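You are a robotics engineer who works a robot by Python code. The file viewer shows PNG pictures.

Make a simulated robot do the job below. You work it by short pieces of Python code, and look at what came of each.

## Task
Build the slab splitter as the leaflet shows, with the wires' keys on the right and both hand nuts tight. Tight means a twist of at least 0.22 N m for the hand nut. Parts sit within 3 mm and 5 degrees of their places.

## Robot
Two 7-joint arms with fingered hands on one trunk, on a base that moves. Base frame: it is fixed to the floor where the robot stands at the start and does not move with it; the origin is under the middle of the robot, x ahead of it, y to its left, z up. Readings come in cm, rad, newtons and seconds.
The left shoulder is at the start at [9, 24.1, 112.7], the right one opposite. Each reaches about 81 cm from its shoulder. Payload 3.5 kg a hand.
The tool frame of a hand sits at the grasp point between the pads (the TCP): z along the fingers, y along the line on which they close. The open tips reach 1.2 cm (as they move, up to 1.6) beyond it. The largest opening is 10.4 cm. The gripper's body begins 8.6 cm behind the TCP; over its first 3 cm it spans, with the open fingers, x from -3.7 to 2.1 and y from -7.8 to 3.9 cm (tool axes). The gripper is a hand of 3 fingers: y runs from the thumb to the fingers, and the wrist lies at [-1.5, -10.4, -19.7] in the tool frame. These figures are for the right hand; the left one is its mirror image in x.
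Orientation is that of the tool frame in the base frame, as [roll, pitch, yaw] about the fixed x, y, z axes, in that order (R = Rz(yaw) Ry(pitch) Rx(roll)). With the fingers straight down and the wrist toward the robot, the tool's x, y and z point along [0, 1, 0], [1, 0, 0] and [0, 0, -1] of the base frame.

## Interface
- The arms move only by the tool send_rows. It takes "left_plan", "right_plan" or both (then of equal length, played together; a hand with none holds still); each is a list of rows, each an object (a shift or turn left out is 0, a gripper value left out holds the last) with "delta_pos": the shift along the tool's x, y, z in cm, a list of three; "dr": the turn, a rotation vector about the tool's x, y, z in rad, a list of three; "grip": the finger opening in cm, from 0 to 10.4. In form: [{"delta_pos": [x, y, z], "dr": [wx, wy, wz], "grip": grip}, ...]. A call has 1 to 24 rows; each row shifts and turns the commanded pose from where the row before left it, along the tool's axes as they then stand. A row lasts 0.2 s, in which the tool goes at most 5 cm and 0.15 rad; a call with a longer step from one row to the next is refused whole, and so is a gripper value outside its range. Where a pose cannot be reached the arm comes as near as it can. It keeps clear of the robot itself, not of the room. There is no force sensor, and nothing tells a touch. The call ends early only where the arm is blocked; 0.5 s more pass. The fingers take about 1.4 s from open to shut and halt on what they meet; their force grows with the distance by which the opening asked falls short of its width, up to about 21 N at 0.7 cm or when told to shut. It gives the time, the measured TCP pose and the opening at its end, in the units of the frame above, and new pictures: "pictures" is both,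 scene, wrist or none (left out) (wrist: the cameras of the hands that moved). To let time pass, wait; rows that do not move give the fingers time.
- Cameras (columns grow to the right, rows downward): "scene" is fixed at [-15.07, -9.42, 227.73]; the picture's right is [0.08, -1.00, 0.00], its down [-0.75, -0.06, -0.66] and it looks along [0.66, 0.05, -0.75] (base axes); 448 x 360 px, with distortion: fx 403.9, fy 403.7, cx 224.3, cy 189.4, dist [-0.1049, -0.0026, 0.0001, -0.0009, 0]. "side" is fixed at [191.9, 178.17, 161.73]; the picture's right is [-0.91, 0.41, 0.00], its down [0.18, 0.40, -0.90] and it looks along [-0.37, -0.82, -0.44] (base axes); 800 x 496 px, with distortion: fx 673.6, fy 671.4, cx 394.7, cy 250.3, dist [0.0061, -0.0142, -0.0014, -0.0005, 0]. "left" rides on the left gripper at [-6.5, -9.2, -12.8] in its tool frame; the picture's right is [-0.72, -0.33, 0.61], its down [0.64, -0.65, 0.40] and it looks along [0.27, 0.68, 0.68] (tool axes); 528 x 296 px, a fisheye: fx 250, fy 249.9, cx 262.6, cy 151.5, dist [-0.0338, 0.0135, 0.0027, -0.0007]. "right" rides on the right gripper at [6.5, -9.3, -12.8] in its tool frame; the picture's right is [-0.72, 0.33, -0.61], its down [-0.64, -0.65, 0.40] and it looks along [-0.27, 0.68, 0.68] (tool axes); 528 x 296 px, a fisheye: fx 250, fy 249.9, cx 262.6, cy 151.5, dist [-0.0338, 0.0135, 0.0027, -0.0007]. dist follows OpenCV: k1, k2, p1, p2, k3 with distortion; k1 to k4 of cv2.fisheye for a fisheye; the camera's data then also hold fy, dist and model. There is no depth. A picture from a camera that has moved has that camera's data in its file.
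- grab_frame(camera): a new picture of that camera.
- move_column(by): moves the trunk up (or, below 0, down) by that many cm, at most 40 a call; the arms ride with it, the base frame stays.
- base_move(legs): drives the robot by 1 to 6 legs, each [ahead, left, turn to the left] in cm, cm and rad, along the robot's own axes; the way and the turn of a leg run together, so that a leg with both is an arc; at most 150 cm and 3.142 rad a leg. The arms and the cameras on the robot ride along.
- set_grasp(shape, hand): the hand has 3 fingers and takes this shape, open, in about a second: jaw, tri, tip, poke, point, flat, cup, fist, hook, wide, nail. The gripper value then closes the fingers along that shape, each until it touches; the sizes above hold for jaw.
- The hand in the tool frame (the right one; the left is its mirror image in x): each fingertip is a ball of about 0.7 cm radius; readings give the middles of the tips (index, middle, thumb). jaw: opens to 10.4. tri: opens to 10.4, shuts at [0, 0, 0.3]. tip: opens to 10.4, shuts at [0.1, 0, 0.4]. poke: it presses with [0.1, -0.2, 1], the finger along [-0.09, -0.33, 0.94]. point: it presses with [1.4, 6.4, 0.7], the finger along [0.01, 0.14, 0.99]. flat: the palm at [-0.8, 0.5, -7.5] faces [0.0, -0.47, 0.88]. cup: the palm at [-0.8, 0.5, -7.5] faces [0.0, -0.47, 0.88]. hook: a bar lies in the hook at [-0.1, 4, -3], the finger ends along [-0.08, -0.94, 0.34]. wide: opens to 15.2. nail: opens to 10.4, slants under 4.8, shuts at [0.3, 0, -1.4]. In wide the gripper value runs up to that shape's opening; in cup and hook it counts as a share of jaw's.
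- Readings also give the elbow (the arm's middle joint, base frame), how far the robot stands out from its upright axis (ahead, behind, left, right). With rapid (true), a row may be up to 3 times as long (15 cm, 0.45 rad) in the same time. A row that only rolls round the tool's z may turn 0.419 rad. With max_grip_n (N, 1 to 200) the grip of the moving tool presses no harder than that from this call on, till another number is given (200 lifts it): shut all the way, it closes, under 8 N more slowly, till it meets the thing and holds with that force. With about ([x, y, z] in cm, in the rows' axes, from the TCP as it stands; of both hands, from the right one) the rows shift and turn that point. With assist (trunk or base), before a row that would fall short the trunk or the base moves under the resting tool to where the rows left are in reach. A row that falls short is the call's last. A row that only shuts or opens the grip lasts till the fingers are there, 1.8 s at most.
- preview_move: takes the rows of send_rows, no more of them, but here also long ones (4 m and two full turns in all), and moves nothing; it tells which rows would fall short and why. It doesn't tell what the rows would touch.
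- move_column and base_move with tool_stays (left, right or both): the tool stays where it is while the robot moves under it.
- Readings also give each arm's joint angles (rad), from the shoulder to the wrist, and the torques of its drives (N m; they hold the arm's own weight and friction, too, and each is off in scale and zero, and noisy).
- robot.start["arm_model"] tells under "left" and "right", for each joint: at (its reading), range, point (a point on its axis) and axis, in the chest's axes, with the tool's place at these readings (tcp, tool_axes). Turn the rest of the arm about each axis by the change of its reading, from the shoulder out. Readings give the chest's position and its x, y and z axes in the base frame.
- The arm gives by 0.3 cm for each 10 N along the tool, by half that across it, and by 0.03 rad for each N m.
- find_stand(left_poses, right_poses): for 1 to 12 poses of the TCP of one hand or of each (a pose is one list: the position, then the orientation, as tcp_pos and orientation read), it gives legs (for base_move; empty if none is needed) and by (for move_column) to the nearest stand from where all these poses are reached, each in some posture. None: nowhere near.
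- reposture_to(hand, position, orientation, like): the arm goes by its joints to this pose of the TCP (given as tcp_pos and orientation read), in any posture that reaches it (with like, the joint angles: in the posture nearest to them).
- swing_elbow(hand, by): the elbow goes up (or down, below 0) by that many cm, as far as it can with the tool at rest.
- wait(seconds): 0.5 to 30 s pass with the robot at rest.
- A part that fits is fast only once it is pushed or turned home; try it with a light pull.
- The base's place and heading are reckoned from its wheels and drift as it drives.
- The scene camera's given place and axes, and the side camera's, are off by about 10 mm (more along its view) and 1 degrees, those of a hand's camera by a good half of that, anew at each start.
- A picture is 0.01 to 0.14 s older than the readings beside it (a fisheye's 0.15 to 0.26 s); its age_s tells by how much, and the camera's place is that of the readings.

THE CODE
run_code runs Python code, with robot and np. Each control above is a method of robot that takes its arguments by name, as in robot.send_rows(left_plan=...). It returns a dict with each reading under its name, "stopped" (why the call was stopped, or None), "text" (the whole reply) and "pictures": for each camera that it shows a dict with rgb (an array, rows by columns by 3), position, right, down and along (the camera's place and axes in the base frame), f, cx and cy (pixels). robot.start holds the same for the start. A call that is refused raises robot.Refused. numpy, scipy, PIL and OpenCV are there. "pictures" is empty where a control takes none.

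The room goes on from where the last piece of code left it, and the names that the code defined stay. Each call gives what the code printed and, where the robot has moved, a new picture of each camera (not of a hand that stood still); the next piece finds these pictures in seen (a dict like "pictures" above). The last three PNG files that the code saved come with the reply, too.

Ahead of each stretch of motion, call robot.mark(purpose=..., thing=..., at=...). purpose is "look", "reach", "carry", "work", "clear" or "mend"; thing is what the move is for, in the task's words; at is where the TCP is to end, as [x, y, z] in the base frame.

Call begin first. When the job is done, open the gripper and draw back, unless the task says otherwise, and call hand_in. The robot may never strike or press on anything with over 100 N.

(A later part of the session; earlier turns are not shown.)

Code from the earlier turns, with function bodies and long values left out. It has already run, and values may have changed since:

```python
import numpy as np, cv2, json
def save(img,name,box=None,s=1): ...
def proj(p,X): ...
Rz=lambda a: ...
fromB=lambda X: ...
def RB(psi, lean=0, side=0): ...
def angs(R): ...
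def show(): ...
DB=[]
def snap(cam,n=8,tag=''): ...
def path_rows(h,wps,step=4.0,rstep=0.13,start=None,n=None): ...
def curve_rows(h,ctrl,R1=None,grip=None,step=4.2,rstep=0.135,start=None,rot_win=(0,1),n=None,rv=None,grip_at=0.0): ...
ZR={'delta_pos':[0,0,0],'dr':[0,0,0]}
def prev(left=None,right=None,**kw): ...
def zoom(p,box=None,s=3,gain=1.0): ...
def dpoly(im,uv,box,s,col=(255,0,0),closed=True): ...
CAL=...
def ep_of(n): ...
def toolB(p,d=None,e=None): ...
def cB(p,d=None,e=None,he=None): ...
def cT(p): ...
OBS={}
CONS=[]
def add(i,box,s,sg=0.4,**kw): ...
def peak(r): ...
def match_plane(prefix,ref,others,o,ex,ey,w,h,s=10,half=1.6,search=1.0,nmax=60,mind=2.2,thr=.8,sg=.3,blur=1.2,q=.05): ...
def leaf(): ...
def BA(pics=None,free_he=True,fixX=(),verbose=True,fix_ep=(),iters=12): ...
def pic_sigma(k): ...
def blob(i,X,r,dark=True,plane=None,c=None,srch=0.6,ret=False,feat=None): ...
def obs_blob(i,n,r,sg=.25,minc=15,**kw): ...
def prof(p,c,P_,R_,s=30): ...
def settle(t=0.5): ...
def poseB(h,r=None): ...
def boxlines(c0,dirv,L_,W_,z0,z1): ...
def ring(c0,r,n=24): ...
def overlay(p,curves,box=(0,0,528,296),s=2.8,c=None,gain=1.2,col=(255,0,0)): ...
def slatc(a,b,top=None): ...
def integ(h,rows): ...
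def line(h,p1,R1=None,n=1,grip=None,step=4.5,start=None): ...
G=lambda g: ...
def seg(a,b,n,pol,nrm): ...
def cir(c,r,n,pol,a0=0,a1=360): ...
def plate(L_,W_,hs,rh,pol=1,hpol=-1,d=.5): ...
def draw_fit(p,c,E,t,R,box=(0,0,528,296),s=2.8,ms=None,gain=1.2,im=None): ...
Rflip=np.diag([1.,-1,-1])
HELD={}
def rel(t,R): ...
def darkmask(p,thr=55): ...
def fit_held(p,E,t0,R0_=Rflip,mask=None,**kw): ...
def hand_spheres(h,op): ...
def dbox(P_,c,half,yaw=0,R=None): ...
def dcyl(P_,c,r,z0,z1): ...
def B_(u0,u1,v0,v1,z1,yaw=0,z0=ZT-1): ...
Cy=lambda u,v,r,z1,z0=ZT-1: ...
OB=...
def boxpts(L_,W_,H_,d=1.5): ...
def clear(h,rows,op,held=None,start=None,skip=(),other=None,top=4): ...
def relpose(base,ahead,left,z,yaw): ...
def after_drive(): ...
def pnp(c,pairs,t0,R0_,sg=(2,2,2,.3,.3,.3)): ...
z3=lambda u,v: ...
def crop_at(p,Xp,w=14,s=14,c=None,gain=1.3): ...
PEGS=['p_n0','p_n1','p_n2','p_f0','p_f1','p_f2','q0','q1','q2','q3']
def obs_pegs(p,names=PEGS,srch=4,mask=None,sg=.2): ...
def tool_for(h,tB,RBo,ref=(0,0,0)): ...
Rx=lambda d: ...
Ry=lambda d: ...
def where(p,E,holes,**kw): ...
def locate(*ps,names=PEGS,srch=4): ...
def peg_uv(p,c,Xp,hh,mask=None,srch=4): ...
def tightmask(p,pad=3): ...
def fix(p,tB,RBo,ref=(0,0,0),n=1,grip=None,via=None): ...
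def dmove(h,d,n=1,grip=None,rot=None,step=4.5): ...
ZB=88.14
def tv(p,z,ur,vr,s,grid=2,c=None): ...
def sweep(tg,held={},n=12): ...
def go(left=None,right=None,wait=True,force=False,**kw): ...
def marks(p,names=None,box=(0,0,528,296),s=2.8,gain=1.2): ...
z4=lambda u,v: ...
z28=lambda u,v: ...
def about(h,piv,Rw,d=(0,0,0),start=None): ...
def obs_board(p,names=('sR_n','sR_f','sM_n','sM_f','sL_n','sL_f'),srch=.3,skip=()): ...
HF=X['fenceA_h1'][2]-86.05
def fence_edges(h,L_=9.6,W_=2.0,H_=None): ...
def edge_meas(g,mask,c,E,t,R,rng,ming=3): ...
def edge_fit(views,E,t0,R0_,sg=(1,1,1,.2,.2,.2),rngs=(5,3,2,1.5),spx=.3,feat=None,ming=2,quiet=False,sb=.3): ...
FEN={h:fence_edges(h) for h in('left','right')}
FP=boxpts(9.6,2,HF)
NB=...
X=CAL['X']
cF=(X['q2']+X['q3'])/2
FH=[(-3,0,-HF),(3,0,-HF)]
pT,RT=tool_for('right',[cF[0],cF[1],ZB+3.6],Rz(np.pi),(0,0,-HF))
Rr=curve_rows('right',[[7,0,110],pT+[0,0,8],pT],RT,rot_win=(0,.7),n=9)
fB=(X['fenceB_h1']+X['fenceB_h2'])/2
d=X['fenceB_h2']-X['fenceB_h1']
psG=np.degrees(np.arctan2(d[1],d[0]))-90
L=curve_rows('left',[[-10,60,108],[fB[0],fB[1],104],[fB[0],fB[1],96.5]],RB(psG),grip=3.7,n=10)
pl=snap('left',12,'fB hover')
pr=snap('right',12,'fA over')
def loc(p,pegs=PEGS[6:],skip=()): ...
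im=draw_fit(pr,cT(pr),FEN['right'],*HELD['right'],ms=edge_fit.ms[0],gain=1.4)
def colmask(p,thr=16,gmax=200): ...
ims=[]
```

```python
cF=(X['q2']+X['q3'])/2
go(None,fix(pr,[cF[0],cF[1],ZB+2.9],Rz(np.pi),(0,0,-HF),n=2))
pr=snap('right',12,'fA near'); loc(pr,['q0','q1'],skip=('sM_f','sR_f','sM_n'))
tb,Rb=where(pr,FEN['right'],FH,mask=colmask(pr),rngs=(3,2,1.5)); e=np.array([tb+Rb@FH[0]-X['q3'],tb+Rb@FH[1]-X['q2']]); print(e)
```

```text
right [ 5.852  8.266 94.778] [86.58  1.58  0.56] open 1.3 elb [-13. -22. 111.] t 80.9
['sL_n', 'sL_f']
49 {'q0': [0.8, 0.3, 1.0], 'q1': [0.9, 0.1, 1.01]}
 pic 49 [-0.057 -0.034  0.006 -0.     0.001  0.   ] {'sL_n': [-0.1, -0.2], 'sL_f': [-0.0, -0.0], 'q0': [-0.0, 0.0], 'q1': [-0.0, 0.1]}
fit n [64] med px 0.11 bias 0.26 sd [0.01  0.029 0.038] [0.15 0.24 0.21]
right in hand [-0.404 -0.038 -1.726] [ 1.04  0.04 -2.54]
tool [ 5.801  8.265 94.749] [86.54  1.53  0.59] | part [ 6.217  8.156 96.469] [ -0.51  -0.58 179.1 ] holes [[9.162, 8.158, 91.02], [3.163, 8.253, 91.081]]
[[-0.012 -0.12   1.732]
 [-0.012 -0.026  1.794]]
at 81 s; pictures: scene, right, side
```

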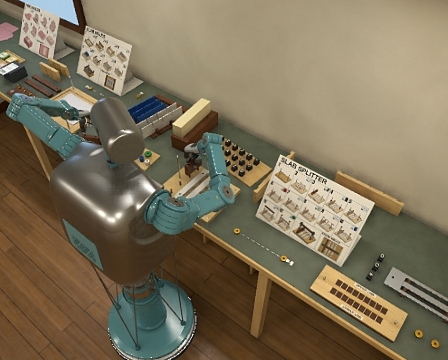

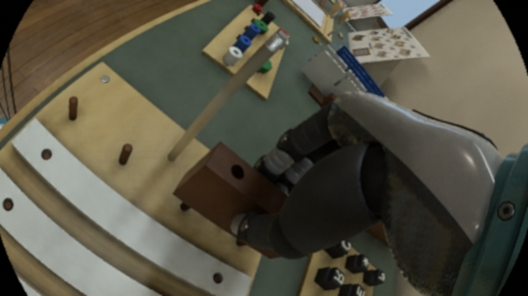

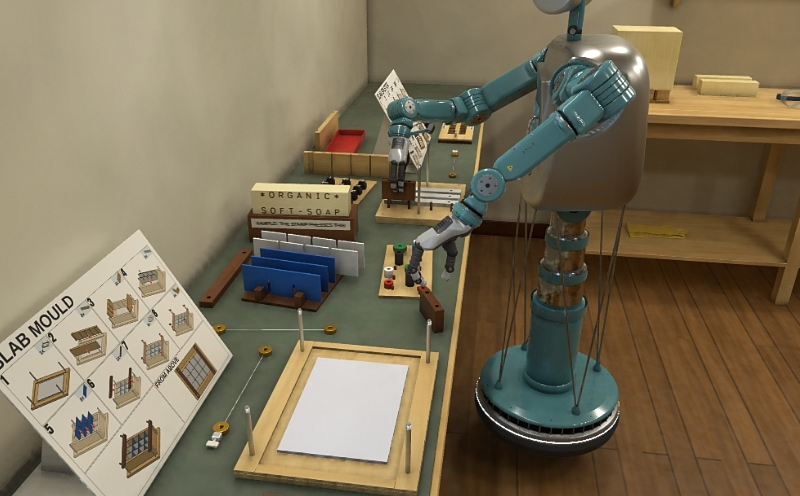

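```python
p,R=poseB('right'); R2=Rz(np.radians(.7))@R
go(None,path_rows('right',[(p+[0,.06,-.2],R2,None),(p+[0,.06,-1.3],R2,None,.4)]))
pr=snap('right',12,'fA in'); loc(pr,['q0','q1'],skip=('sM_f','sR_f','sM_n'))
tb,Rb=where(pr,FEN['right'],FH,mask=colmask(pr),rngs=(3,2,1.5)); e=np.array([tb+Rb@FH[0]-X['q3'],tb+Rb@FH[1]-X['q2']]); print(e)
zb=max((tb+Rb@a)[2] for a in FH)
if zb<ZB+1.9:
    go(None,dmove('right',[0,0,ZB-.1-zb],n=3))
    pr=snap('right',12,'fA home'); loc(pr,['q0','q1'],skip=('sM_f','sR_f','sM_n'))
    tb,Rb=where(pr,FEN['right'],FH,mask=colmask(pr),rngs=(3,2,1.5))
save(zoom(pr,(20,40,380,296),3.8,1.4),'a.png')
```

```text
right [ 5.92   8.442 93.458] [86.99  1.51  0.64] open 1.31 elb [-13. -22. 111.] t 82.6
['sL_n', 'sL_f']
50 {'q0': [1.1, -0.8, 1.01], 'q1': [1.0, -1.0, 1.0]}
 pic 50 [-0.015 -0.091 -0.001 -0.001 -0.     0.001] {'sL_n': [-0.1, -0.1], 'sL_f': [0.1, 0.0], 'q0': [-0.1, 0.1], 'q1': [-0.0, 0.2]}
fit n [66] med px 0.08 bias 0.17 sd [0.01  0.028 0.039] [0.15 0.23 0.18]
right in hand [-0.414 -0.005 -1.689] [ 1.35  0.27 -2.62]
tool [ 5.851  8.388 93.429] [87.05  1.5   0.63] | part [ 6.281  8.316 95.113] [ -0.18  -0.86 179.69] holes [[9.2, 8.318, 89.65], [3.2, 8.35, 89.74]]
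[[0.026 0.04  0.362]
 [0.026 0.072 0.452]]
right [ 5.964  8.466 91.902] [87.1   1.7   0.51] open 1.32 elb [-13. -22. 110.] t 84.2
['sL_n', 'sL_f']
51 {'q0': [1.3, -1.0, 1.0], 'q1': [1.2, -1.0, 1.01]}
 pic 51 [-0.029 -0.086 -0.033 -0.    -0.     0.001] {'sL_n': [-0.1, -0.2], 'sL_f': [-0.0, -0.0], 'q0': [-0.1, 0.1], 'q1': [-0.0, 0.2]}
fit n [70] med px 0.07 bias 0.14 sd [0.009 0.022 0.03 ] [0.12 0.15 0.12]
right in hand [-0.373  0.017 -1.717] [ 1.91 -0.35 -2.05]
tool [ 5.863  8.403 91.841] [87.12  1.66  0.55] | part [ 6.25   8.351 93.554] [  0.24  -0.17 179.17] holes [[9.233, 8.286, 88.127], [3.234, 8.372, 88.145]]
at 84 s; pictures: scene, right, side, a.png
```

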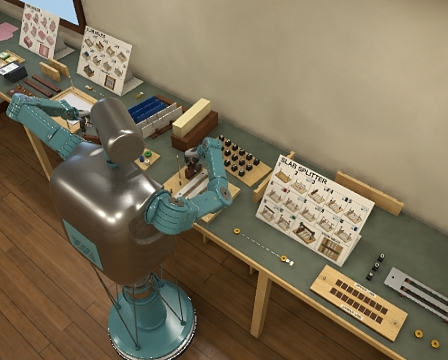

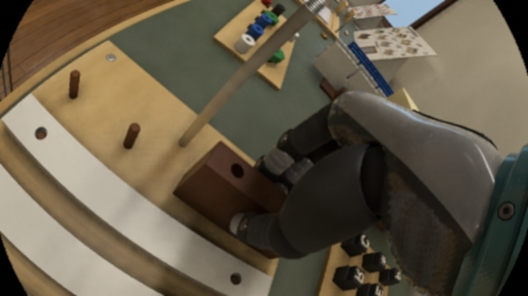

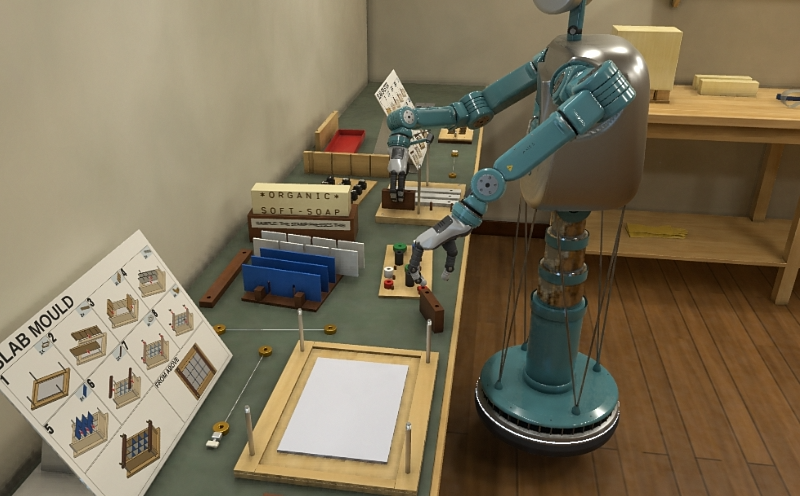

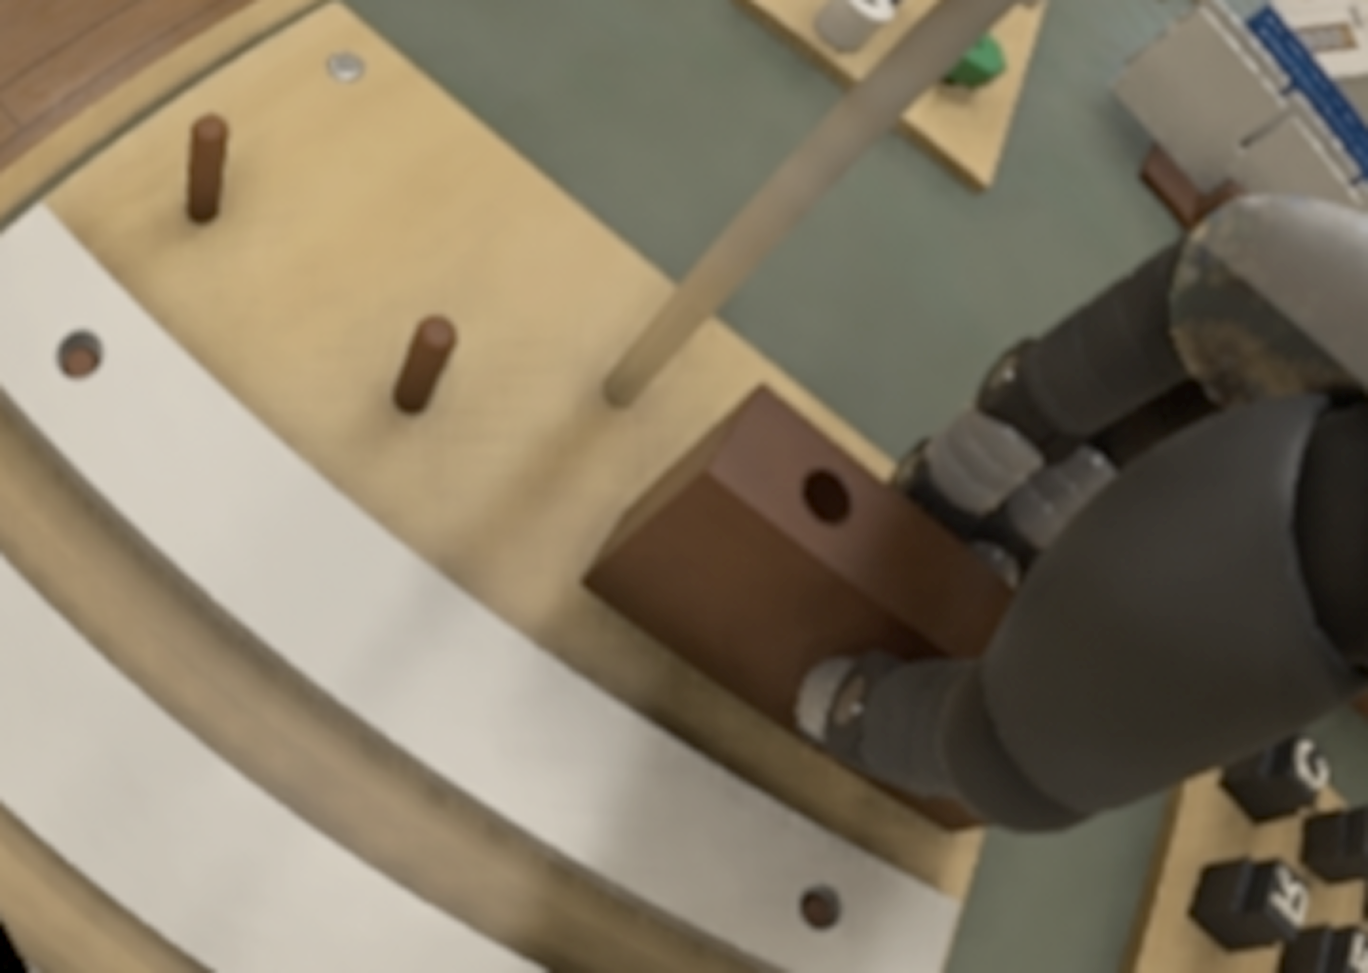

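```python
i=47
add(i,(0,0),2.8,.5,eyeB_near=(747,275),eyeB_far=(714,88),eyeC_r=(640,221),tray_c=(1046,282),green2=(1358,284),fenceB_h1=(919,547),tray_d=(1143,552))
add(48,(0,0),2.8,.6,tray_b=(581,164),tray_a=(756,297),tray_d=(722,34),brd_FL=(305,190),screwFL=(310,239))
obs_blob(i,'fenceB_h1',.45,srch=.4); obs_blob(i,'eyeB_near',.45,srch=.3)
CONS.append((['fenceB_h1','fenceB_h2'],lambda X:(np.linalg.norm(X[0]-X[1])-6)/.02)); CONS.append((['tray_d','tray_a'],lambda X:(X[0,2]-X[1,2])/.02))
for a,b in(('eyeA_L','eyeA_R'),('eyeB_near','eyeB_far'),('eyeC_r','eyeC_l')): CONS.append(([a,b],lambda X:(np.linalg.norm(X[0]-X[1])-23)/.05))
BA(verbose=6); X=CAL['X']
fB=(X['fenceB_h1']+X['fenceB_h2'])/2; d=X['fenceB_h2']-X['fenceB_h1']; psG=np.degrees(np.arctan2(d[1],d[0]))-90
t,R=edge_fit([(DB[i],cB(DB[i]),colmask(DB[i]))],FEN['left'],fB,RB(psG)@Rflip,sg=(.5,.5,.05,.005,.005,.1),rngs=(3,2,1.5)); psG=angs(R@Rflip)[0]; print(fB,t,psG,X['tray_d'])
gF=t+RB(psG)@[-.2,.1,1.6]
p,R=poseB('right'); OB['fenceF']=B_(1.4,11,7.28,9.28,ZB+HF)
Rr=G(3.2)+curve_rows('right',[p+[0,0,14],p+[-2,-6,22],[-4,-24,112],[-6,-36,107]],RB(65),rot_win=(.3,1))
L=[ZR]+curve_rows('left',[gF+[0,0,3],gF],RB(psG),step=1.5)
print(len(Rr),clear('right',Rr,3.2)); robot.mark(purpose='reach',thing='second fence block',at=list(fromB(gF)))
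go(L,Rr)
pl=snap('left',12,'fB low'); t2,R2=edge_fit([(pl,cB(pl),colmask(pl))],FEN['left'],t,RB(psG)@Rflip,sg=(.5,.5,.05,.005,.005,.1),rngs=(3,2,1.5)); P_,R_=toolB(pl); print(t2,'in tool',R_.T@(t2-P_))
```

```text
('he', 'left') [-0.1439, 0.0111, -0.5439, 0.0084, -0.0064, -0.0061] sd [0.0317, 0.0289, 0.0435, 0.0007, 0.0008, 0.0009]
('he', 'right') [-0.3469, 0.6876, 0.2091, 0.0013, -0.0042, -0.009] sd [0.0298, 0.0281, 0.0431, 0.0008, 0.0009, 0.0008]
('ep', 3) [104.57, 13.7098, -0.5386] sd [0.0536, 0.0649, 0.0012]
('ep', 4) [104.1626, 13.0127, -0.5537] sd [0.0572, 0.065, 0.0012]
pic 46 right stand4 16 med 0.14 [ 0.017  0.044  0.033  0.002 -0.    -0.   ] []
pic 47 left fB hover 7 med 0.09 [ 0.001  0.001  0.001  0.    -0.    -0.   ] []
pic 48 right fA over 9 med 0.37 [ 0.022  0.001  0.016 -0.001  0.     0.   ] [('sM_n', [-0.6, 0.6])]
pic 49 right fA near 4 med 0.05 [-0.038  0.02   0.011  0.     0.001 -0.   ] []
pic 50 right fA in 4 med 0.05 [ 0.005 -0.035  0.002 -0.    -0.     0.001] []
pic 51 right fA home 4 med 0.05 [-0.009 -0.029 -0.031 -0.    -0.     0.   ] []
fit n [87] med px 0.14 bias 0.19 sd [0.015 0.015 0.038] [0.11 0.17 0.12]
[-9.114 65.011 91.466] [-9.071 65.042 91.366] 25.35579634967448 [-8.237 56.056 86.677]
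15 [('fenceF', (0.39, 0, 2)), ('slatL', (1.52, 0, 2)), ('q3', (2.12, 0, 1)), ('q2', (2.39, 0, 2))]
left [-8.77  64.974 89.973] [25.19 -0.01 -0.18] open 3.78 elb [-38.  54. 129.] t 89.2
right [ -5.896 -35.889 106.938] [64.87  0.01 -0.17] open 2.85 elb [-35. -53. 120.] t 89.2
fit n [70] med px 0.11 bias 0.10 sd [0.017 0.015 0.03 ] [0.11 0.19 0.21]
[-9.045 65.106 91.359] in tool [ 0.264 -0.196 -1.384]
at 89 s; pictures: scene, right, left, side
```

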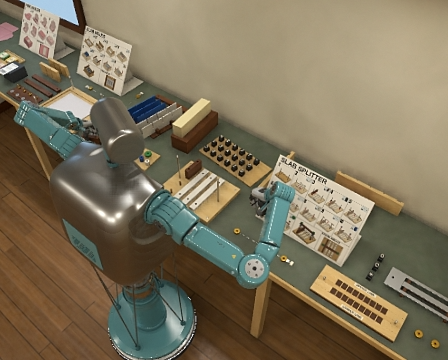

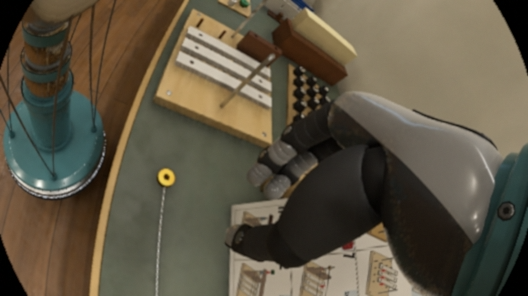

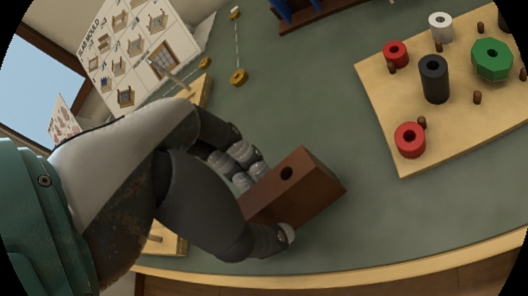

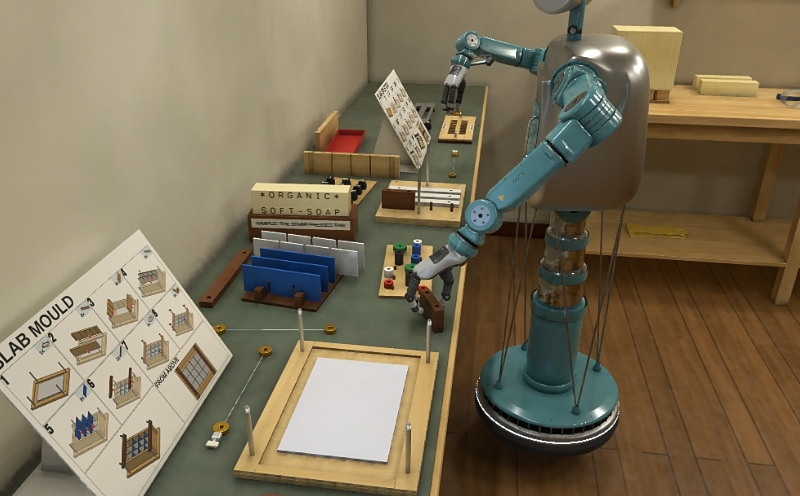

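```python
go(G(0),max_grip_n=16); OB.pop('fenceB')
pl=snap('left',12,'fB grip'); HELD['left']=fit_held(pl,FEN['left'],R_.T@(t2-P_),R_.T@R2,mask=colmask(pl))
cN=(X['q0']+X['q1'])/2
pT,RT=tool_for('left',[cN[0],cN[1],ZB+3.2],Rz(0),(0,0,-HF)); print(pT,angs(RT))
p,R=poseB('left')
L=curve_rows('left',[p+[0,0,14],[-4,48,102],[-2,32,100],[-13,16,101],pT+[-1,0,3],pT],RT,rot_win=(.12,.8))
print(len(L),clear('left',L,2,(FP,HELD['left']),top=5)); print(prev(L))
```

```text
left [-8.809 64.981 89.952] [25.2   0.01 -0.16] open 1.49 elb [-38.  54. 129.] t 91.2
fit n [69] med px 0.09 bias 0.10 sd [0.011 0.027 0.037] [0.14 0.18 0.16]
left in hand [ 0.275 -0.245 -1.394] [ 0.83 -0.56 -2.33]
[-6.489  8.023 95.365] [-92.336   0.817   0.574]
23 [('table', (0.67, 0, 51)), ('q0', (0.98, 22, 27)), ('q1', (0.99, 22, 47)), ('tray', (1.97, 2, 25)), ('rodL', (2.03, 22, 52))]
every row is in reach
left fingertips at the last pose, as now bent (base frame): [[101.9, 22.4, 94.8], [103.3, 21.6, 94.7], [104.0, 24.6, 94.7]]
at 91 s; pictures: scene, left, side
```

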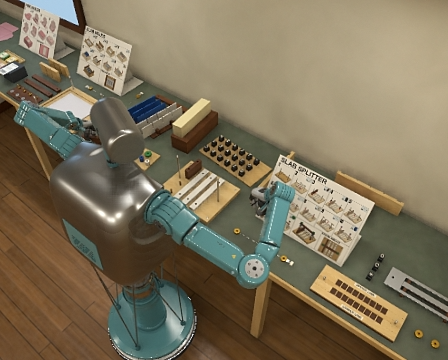

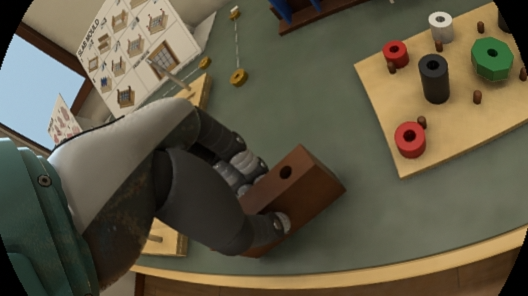

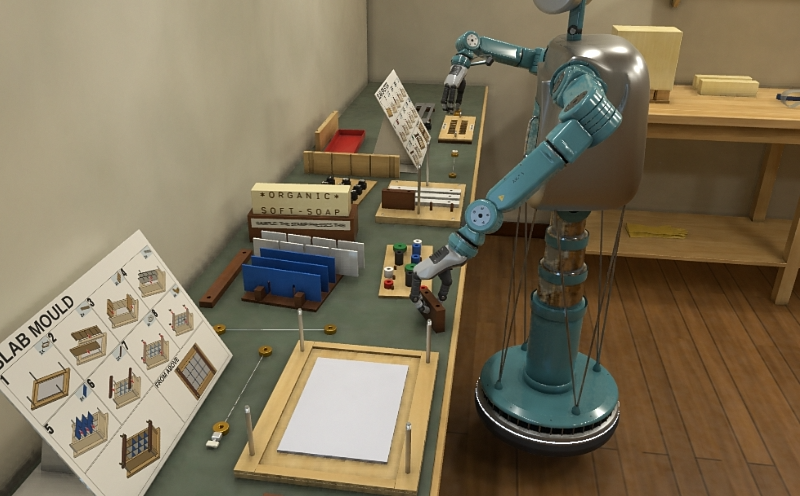

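```python
robot.mark(purpose='carry',thing='second fence block',at=list(fromB(pT-[0,0,3.2])))
go(L)
pl=snap('left',12,'fB over'); pr=snap('right',12,'watch')
loc(pl,[],skip=('sL_f','sM_f','sR_f','screwFR','screwBR')); loc(pr,['q0','q1'],skip=('sL_n','sL_f'))
tb,Rb=where(pl,FEN['left'],FH,mask=colmask(pl),rngs=(5,3,2,1.5)); e=np.array([tb+Rb@FH[0]-X['q0'],tb+Rb@FH[1]-X['q1']]); print(e)
im=draw_fit(pl,cT(pl),FEN['left'],*HELD['left'],ms=edge_fit.ms[0],gain=1.4)
for n in PEGS[6:]: dpoly(im,proj(cB(pl),ring([X[n][0],X[n][1],ZB],.39)),(0,0),2.8,(0,255,255))
save(im,'a.png')
```

```text
left [-6.424  7.913 95.188] [-91.94   0.85   0.27] open 1.32 elb [-20.  42. 111.] t 96.7
['sR_n', 'sM_n']
54 {}
 pic 54 [-0.03  -0.053  0.044 -0.001  0.    -0.   ] {'sR_n': [0.0, -0.0], 'sM_n': [-0.2, -0.3]}
['sR_n', 'sR_f', 'sM_n', 'sM_f']
55 {}
 pic 55 [ 0.001 -0.017 -0.01  -0.001 -0.    -0.   ] {'sR_n': [-0.1, -0.2], 'sR_f': [0.1, 0.0], 'sM_n': [-0.1, 0.2], 'sM_f': [0.1, 0.2]}
fit n [68] med px 0.14 bias 0.11 sd [0.012 0.026 0.036] [0.15 0.16 0.13]
left in hand [ 0.266 -0.314 -1.402] [ 0.4   0.69 -4.12]
tool [-6.406  7.873 95.264] [-92.     0.9    0.25] | part [-6.134  8.2   96.662] [-0.54 -0.89  2.13] holes [[-9.045, 8.04, 91.198], [-3.05, 8.263, 91.291]]
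[[ 0.17  -0.236  1.901]
 [ 0.168 -0.014  1.994]]
at 97 s; pictures: scene, left, side, a.png
```

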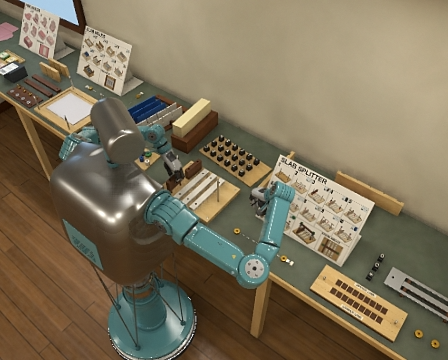

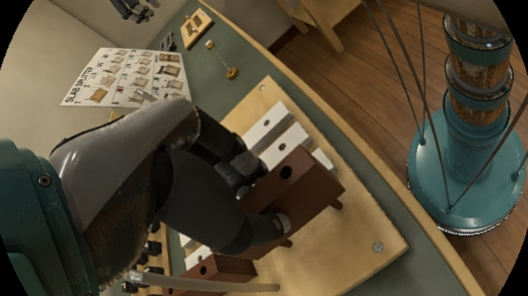

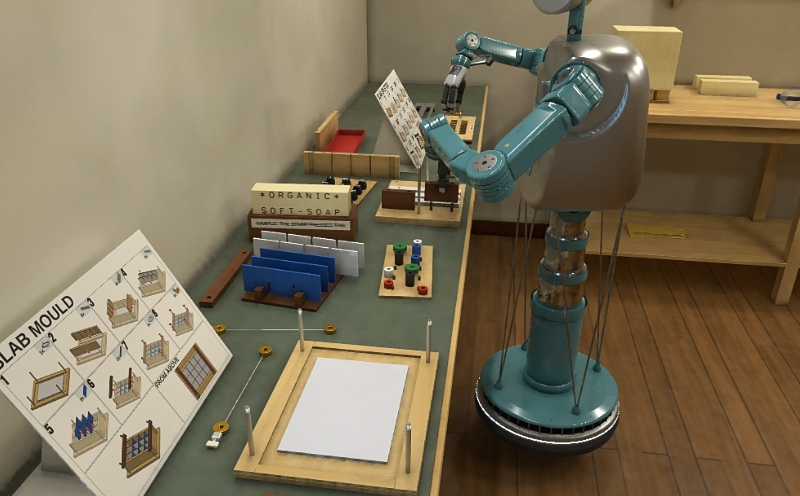

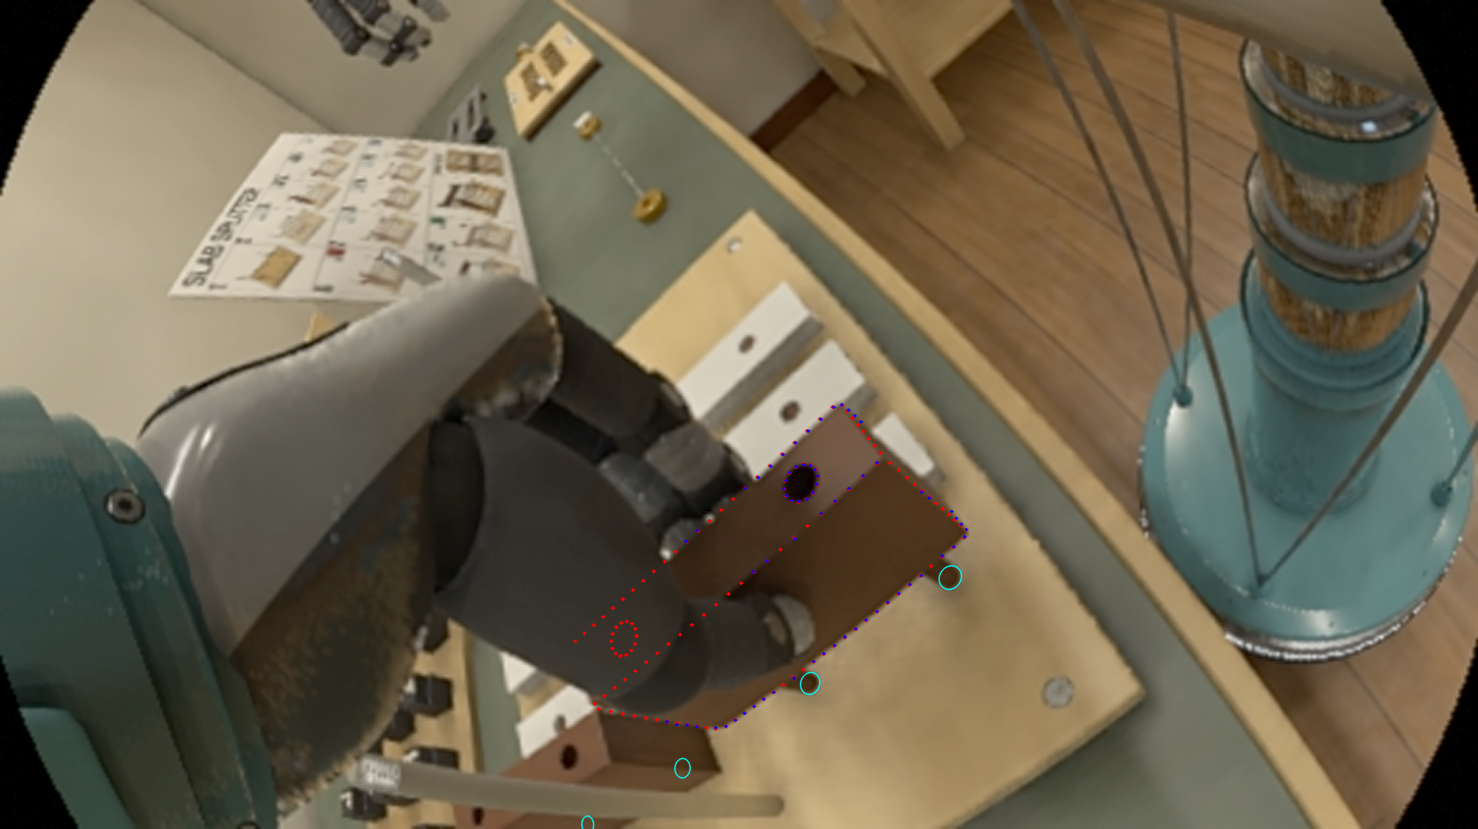

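```python
def locF(p):
    Pt,rr,con,ok=blob(p['id'],X['screwFL'],.4,ret=True,srch=.3,dark=False,feat=lambda a:(a[...,2]+1)/(a[...,0]+1)*200)
    if con>25 and .3<rr<.5: OBS[p['id'],'screwFL']=(proj(cB(p),Pt)[0],.3)
    loc(p,[],skip=('sL_f','sM_f','sR_f','screwFR','screwBR','screwFL'))
def stF(tag):
    global pl,tb,Rb,e
    pl=snap('left',12,tag); locF(pl); tb,Rb=where(pl,FEN['left'],FH,mask=colmask(pl),rngs=(3,2,1.5)); e=np.array([tb+Rb@FH[0]-X['q0'],tb+Rb@FH[1]-X['q1']]); print(e)
locF(pl)
go(fix(pl,[cN[0],cN[1],ZB+2.8],Rz(0),(0,0,-HF),n=2)); stF('fB near')
if np.abs(e[:,:2]).max()<.14:
    go(path_rows('left',[(poseB('left')[0]+np.r_[-.5*e[:,:2].mean(0),-.15],None,None),(poseB('left')[0]+np.r_[-.5*e[:,:2].mean(0),-1.3],None,None,.4)])); stF('fB in')
    zb=max((tb+Rb@a)[2] for a in FH)
    if zb<ZB+1.9: go(dmove('left',[0,0,ZB-.1-zb],n=3)); stF('fB home')
```

```text
['sR_n', 'sM_n']
54 {}
 pic 54 [-0.021 -0.058  0.043 -0.001  0.    -0.001] {'sR_n': [0.1, -0.1], 'sM_n': [-0.1, -0.4], 'screwFL': [-0.2, 0.1]}
left [-6.596  8.083 94.763] [-94.3    0.37  -0.75] open 1.32 elb [-19.  42. 111.] t 97.8
['sR_n', 'sM_n']
56 {}
 pic 56 [ 0.006 -0.046  0.075 -0.001  0.    -0.001] {'screwFL': [-0.0, 0.3], 'sR_n': [-0.0, -0.2], 'sM_n': [-0.4, -0.4]}
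fit n [73] med px 0.10 bias 0.08 sd [0.011 0.023 0.032] [0.13 0.14 0.12]
left in hand [ 0.287 -0.26  -1.332] [ 0.67  0.46 -3.95]
tool [-6.567  8.015 94.889] [-94.35   0.45  -0.72] | part [-6.244  8.261 96.216] [ 0.26  0.27 -0.41] holes [[-9.268, 8.307, 90.811], [-3.269, 8.264, 90.783]]
[[-0.053  0.03   1.514]
 [-0.05  -0.013  1.486]]
left [-6.518  7.937 93.565] [-94.26   0.41  -0.72] open 1.45 elb [-20.  41. 111.] t 99.6
['sR_n', 'sM_n']
57 {}
 pic 57 [ 0.027 -0.017  0.044 -0.    -0.    -0.001] {'screwFL': [-0.2, 0.5], 'sR_n': [0.1, -0.1], 'sM_n': [-0.2, -0.3]}
fit n [76] med px 0.10 bias 0.04 sd [0.01  0.021 0.03 ] [0.12 0.14 0.12]
left in hand [ 0.301 -0.341 -1.395] [-0.13  0.41 -3.28]
tool [-6.482  7.941 93.642] [-94.33   0.44  -0.71] | part [-6.137  8.268 95.03 ] [-0.55  0.33 -1.06] holes [[-9.169, 8.272, 89.629], [-3.17, 8.161, 89.594]]
[[ 0.046 -0.005  0.332]
 [ 0.048 -0.116  0.297]]
left [-6.45   8.096 91.971] [-94.31   0.49  -0.6 ] open 1.47 elb [-21.  41. 110.] t 101.1
['sR_n', 'sM_n']
58 {}
 pic 58 [-0.024 -0.069  0.093 -0.001  0.    -0.001] {'screwFL': [-0.0, 0.1], 'sR_n': [-0.1, -0.4], 'sM_n': [-0.5, -0.7]}
fit n [79] med px 0.08 bias 0.10 sd [0.01  0.023 0.032] [0.12 0.14 0.12]
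left in hand [ 0.3  -0.28 -1.41] [ 0.22  0.29 -4.07]
tool [-6.475  8.02  92.123] [-94.33   0.57  -0.6 ] | part [-6.138  8.29  93.526] [-0.32  0.34 -0.27] holes [[-9.171, 8.274, 88.126], [-3.171, 8.245, 88.09]]
[[ 0.045 -0.003 -1.171]
 [ 0.047 -0.032 -1.207]]
at 101 s; pictures: scene, left, side
```

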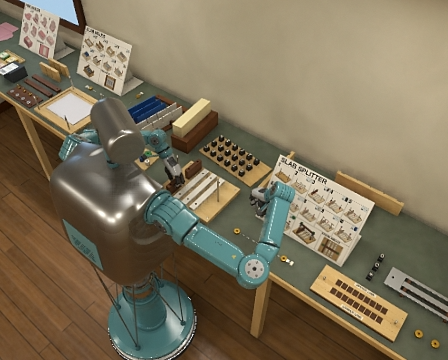

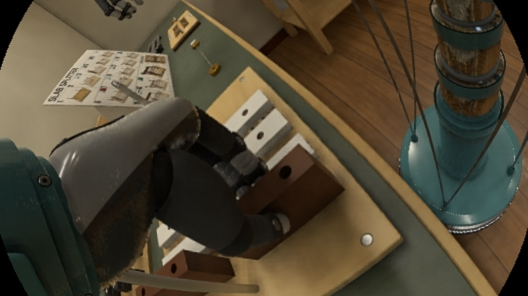

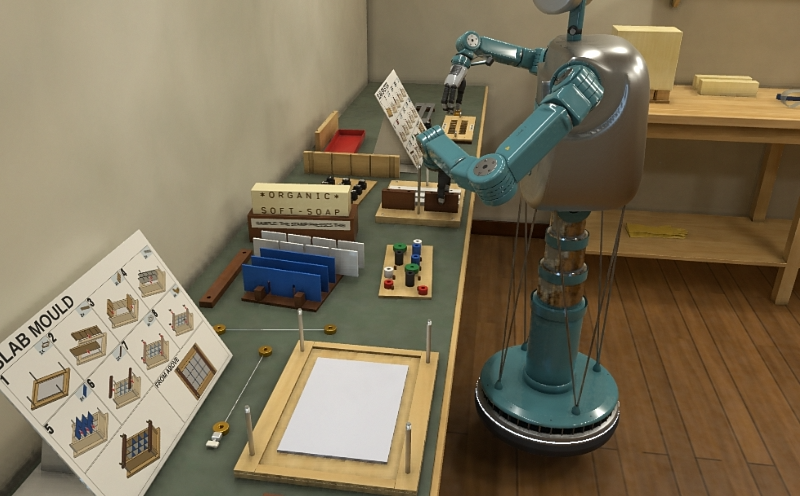

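```python
add(47,(0,0),2.8,.4,red1=(1142,258),white1=(1250,188),black1=(1414,143),black2=(1226,316),red2=(1166,466),blue1=(1463,243))
add(45,(0,0),2.8,.4,white2=(828,452),blue2=(808,513),black1=(727,599),black2=(735,794),red1=(684,796))
add(48,(0,0),2.8,.6,white2=(671,172),blue2=(700,135),blue1=(731,101),red2=(740,43))
add(9,(350,160),7,.3,white2=(472,569),blue2=(466,598),blue1=(459,675),black1=(344,645),black2=(421,790),white1=(270,762),red1=(269,853),red2=(511,894))
add(52,(0,0),1,.6,red1=(394,49),white1=(440,20),black2=(431,62),red2=(409,135),green2=(492,52))
for c in('red','white','black','blue','green'): CONS.append(([c+'1',c+'2'],lambda X:(X[0,2]-X[1,2])/.03))
BA(verbose=False); X=CAL['X']
for n in['black1','black2','red1','red2','white1','white2','blue1','blue2','green1','green2','tray_a','tray_d']: print(n,X[n],BA.sd['X',n],[e.round(1).tolist() for k,e in BA.errs.items() if k[1]==n])
def cyl_edges(c,t,r,z0,z1,n=12,pol=0,R=np.eye(3)):
    """the two outlines of an upright cylinder about the model origin t, as camera c sees them"""
    d=R.T@(c['position']-t); D=np.hypot(d[0],d[1]); a0=np.arctan2(d[1],d[0]); E=[]
    for s in(-1,1):
        a=a0+s*np.arccos(min(r/D,1)); nr=np.array([np.cos(a),np.sin(a),0]); E+=[(r*nr+[0,0,z],nr,pol,np.array([0,0,1.])) for z in np.linspace(z0,z1,n)]
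    return E
ims=[]
for rod,ids in(('rodL_b',[25,28,31,46,48,49,54]),('rodR_b',[25,31,36,41,46,55,22])):
    for r in(.38,.4,.42):
        t0=X[rod].copy(); vs=[(DB[i],cB(DB[i]),tightmask(DB[i])) for i in ids]
        t,R=edge_fit(vs,tuple(cyl_edges(v[1],t0,r,.5,12.5,25) for v in vs),t0,np.eye(3),sg=(.5,.5,.01,.01,.01,.001),rngs=(4,3,2,1.5),ming=1.5); print(rod,r,t,'top',t+R@[0,0,14.3])
    for i in ids[:5]:
        im,b0=crop_at(DB[i],t+R@[0,0,13.8],15,10)
        for z in(13,14,14.4): dpoly(im,proj(cB(DB[i]),ring(t+R@[0,0,z],.4)),b0,10,(0,255,255))
        ims.append(im)
save(np.vstack([np.hstack(ims[:5]),np.hstack(ims[5:])]),'a.png')
save(zoom(DB[52],(340,0,528,190),7,1.4),'b.png')
```

```text
black1 [ 1.338 40.773 89.909] [0.077 0.09  0.075] [[-0.0, 0.0], [0.2, 0.2], [0.0, -0.2]]
black2 [-2.687 51.139 89.911] [0.076 0.081 0.075] [[-0.2, -0.1], [-0.8, 0.1], [0.0, -0.0], [1.4, 2.1]]
red1 [ 2.011 52.937 88.075] [0.081 0.081 0.073] [[0.2, 0.1], [-0.0, 0.2], [0.1, -0.2], [-0.1, -0.0]]
red2 [-6.134 54.558 88.08 ] [0.073 0.081 0.074] [[-0.0, 0.2], [0.0, 0.1], [1.2, 0.0], [0.2, -0.1]]
white1 [ 2.875 47.67  88.632] [0.083 0.089 0.07 ] [[-0.1, 0.3], [0.2, 0.3], [-0.3, -0.8]]
white2 [-2.033 31.15  88.628] [0.068 0.096 0.069] [[-0.0, 0.1], [0.1, -0.1], [0.3, -0.3]]
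blue1 [-2.796 41.243 89.333] [0.07  0.098 0.07 ] [[0.0, -0.2], [-0.1, 0.0], [-0.1, 0.1]]
blue2 [-2.276 35.11  89.336] [0.073 0.098 0.07 ] [[-0.0, 0.0], [0.5, -0.0], [1.1, 0.2]]
green1 [ 1.886 34.686 88.67 ] [0.084 0.178 0.082] [[0.1, 0.4], [0.4, 0.1], [0.6, 0.3], [0.3, -0.4]]
green2 [-2.485 45.693 88.677] [0.083 0.093 0.083] [[0.2, -0.0], [-0.3, 0.1], [0.2, -0.1], [-0.2, 0.3]]
tray_a [ 5.976 30.297 86.658] [0.069 0.107 0.062] [[0.0, -0.1], [0.6, 0.0], [0.0, 0.1], [0.1, 0.1], [0.4, 0.8], [-0.1, 0.9]]
tray_d [-8.262 56.    86.661] [0.082 0.091 0.065] [[-0.1, -0.1], [-0.9, 0.5]]
fit n [48, 42, 48, 49, 49, 50, 47] med px 0.18 bias 0.00 sd [0.005 0.009 0.01 ] [0.07 0.03 0.06]
rodL_b 0.38 [-0.025 11.439 88.098] top [ -0.     11.419 102.398]
fit n [48, 41, 48, 49, 50, 50, 46] med px 0.14 bias 0.00 sd [0.005 0.009 0.01 ] [0.06 0.03 0.06]
rodL_b 0.4 [-0.025 11.435 88.098] top [ -0.002  11.424 102.398]
fit n [46, 41, 47, 49, 50, 50, 38] med px 0.23 bias 0.00 sd [0.006 0.011 0.01 ] [0.07 0.04 0.06]
rodL_b 0.42 [-0.018 11.453 88.098] top [ -0.002  11.42  102.398]
fit n [49, 48, 42, 49, 50, 45, 49] med px 0.19 bias 0.00 sd [0.006 0.01  0.01 ] [0.07 0.04 0.06]
rodR_b 0.38 [ -0.02  -11.552  88.099] top [ -0.009 -11.586 102.399]
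fit n [49, 48, 41, 49, 50, 45, 49] med px 0.17 bias 0.00 sd [0.005 0.01  0.01 ] [0.07 0.04 0.06]
rodR_b 0.4 [ -0.021 -11.556  88.099] top [ -0.004 -11.586 102.399]
fit n [49, 48, 41, 49, 50, 46, 48] med px 0.24 bias 0.00 sd [0.006 0.01  0.01 ] [0.08 0.04 0.06]
rodR_b 0.42 [ -0.021 -11.558  88.099] top [  0.005 -11.587 102.399]
at 101 s; pictures: a.png, b.png
```

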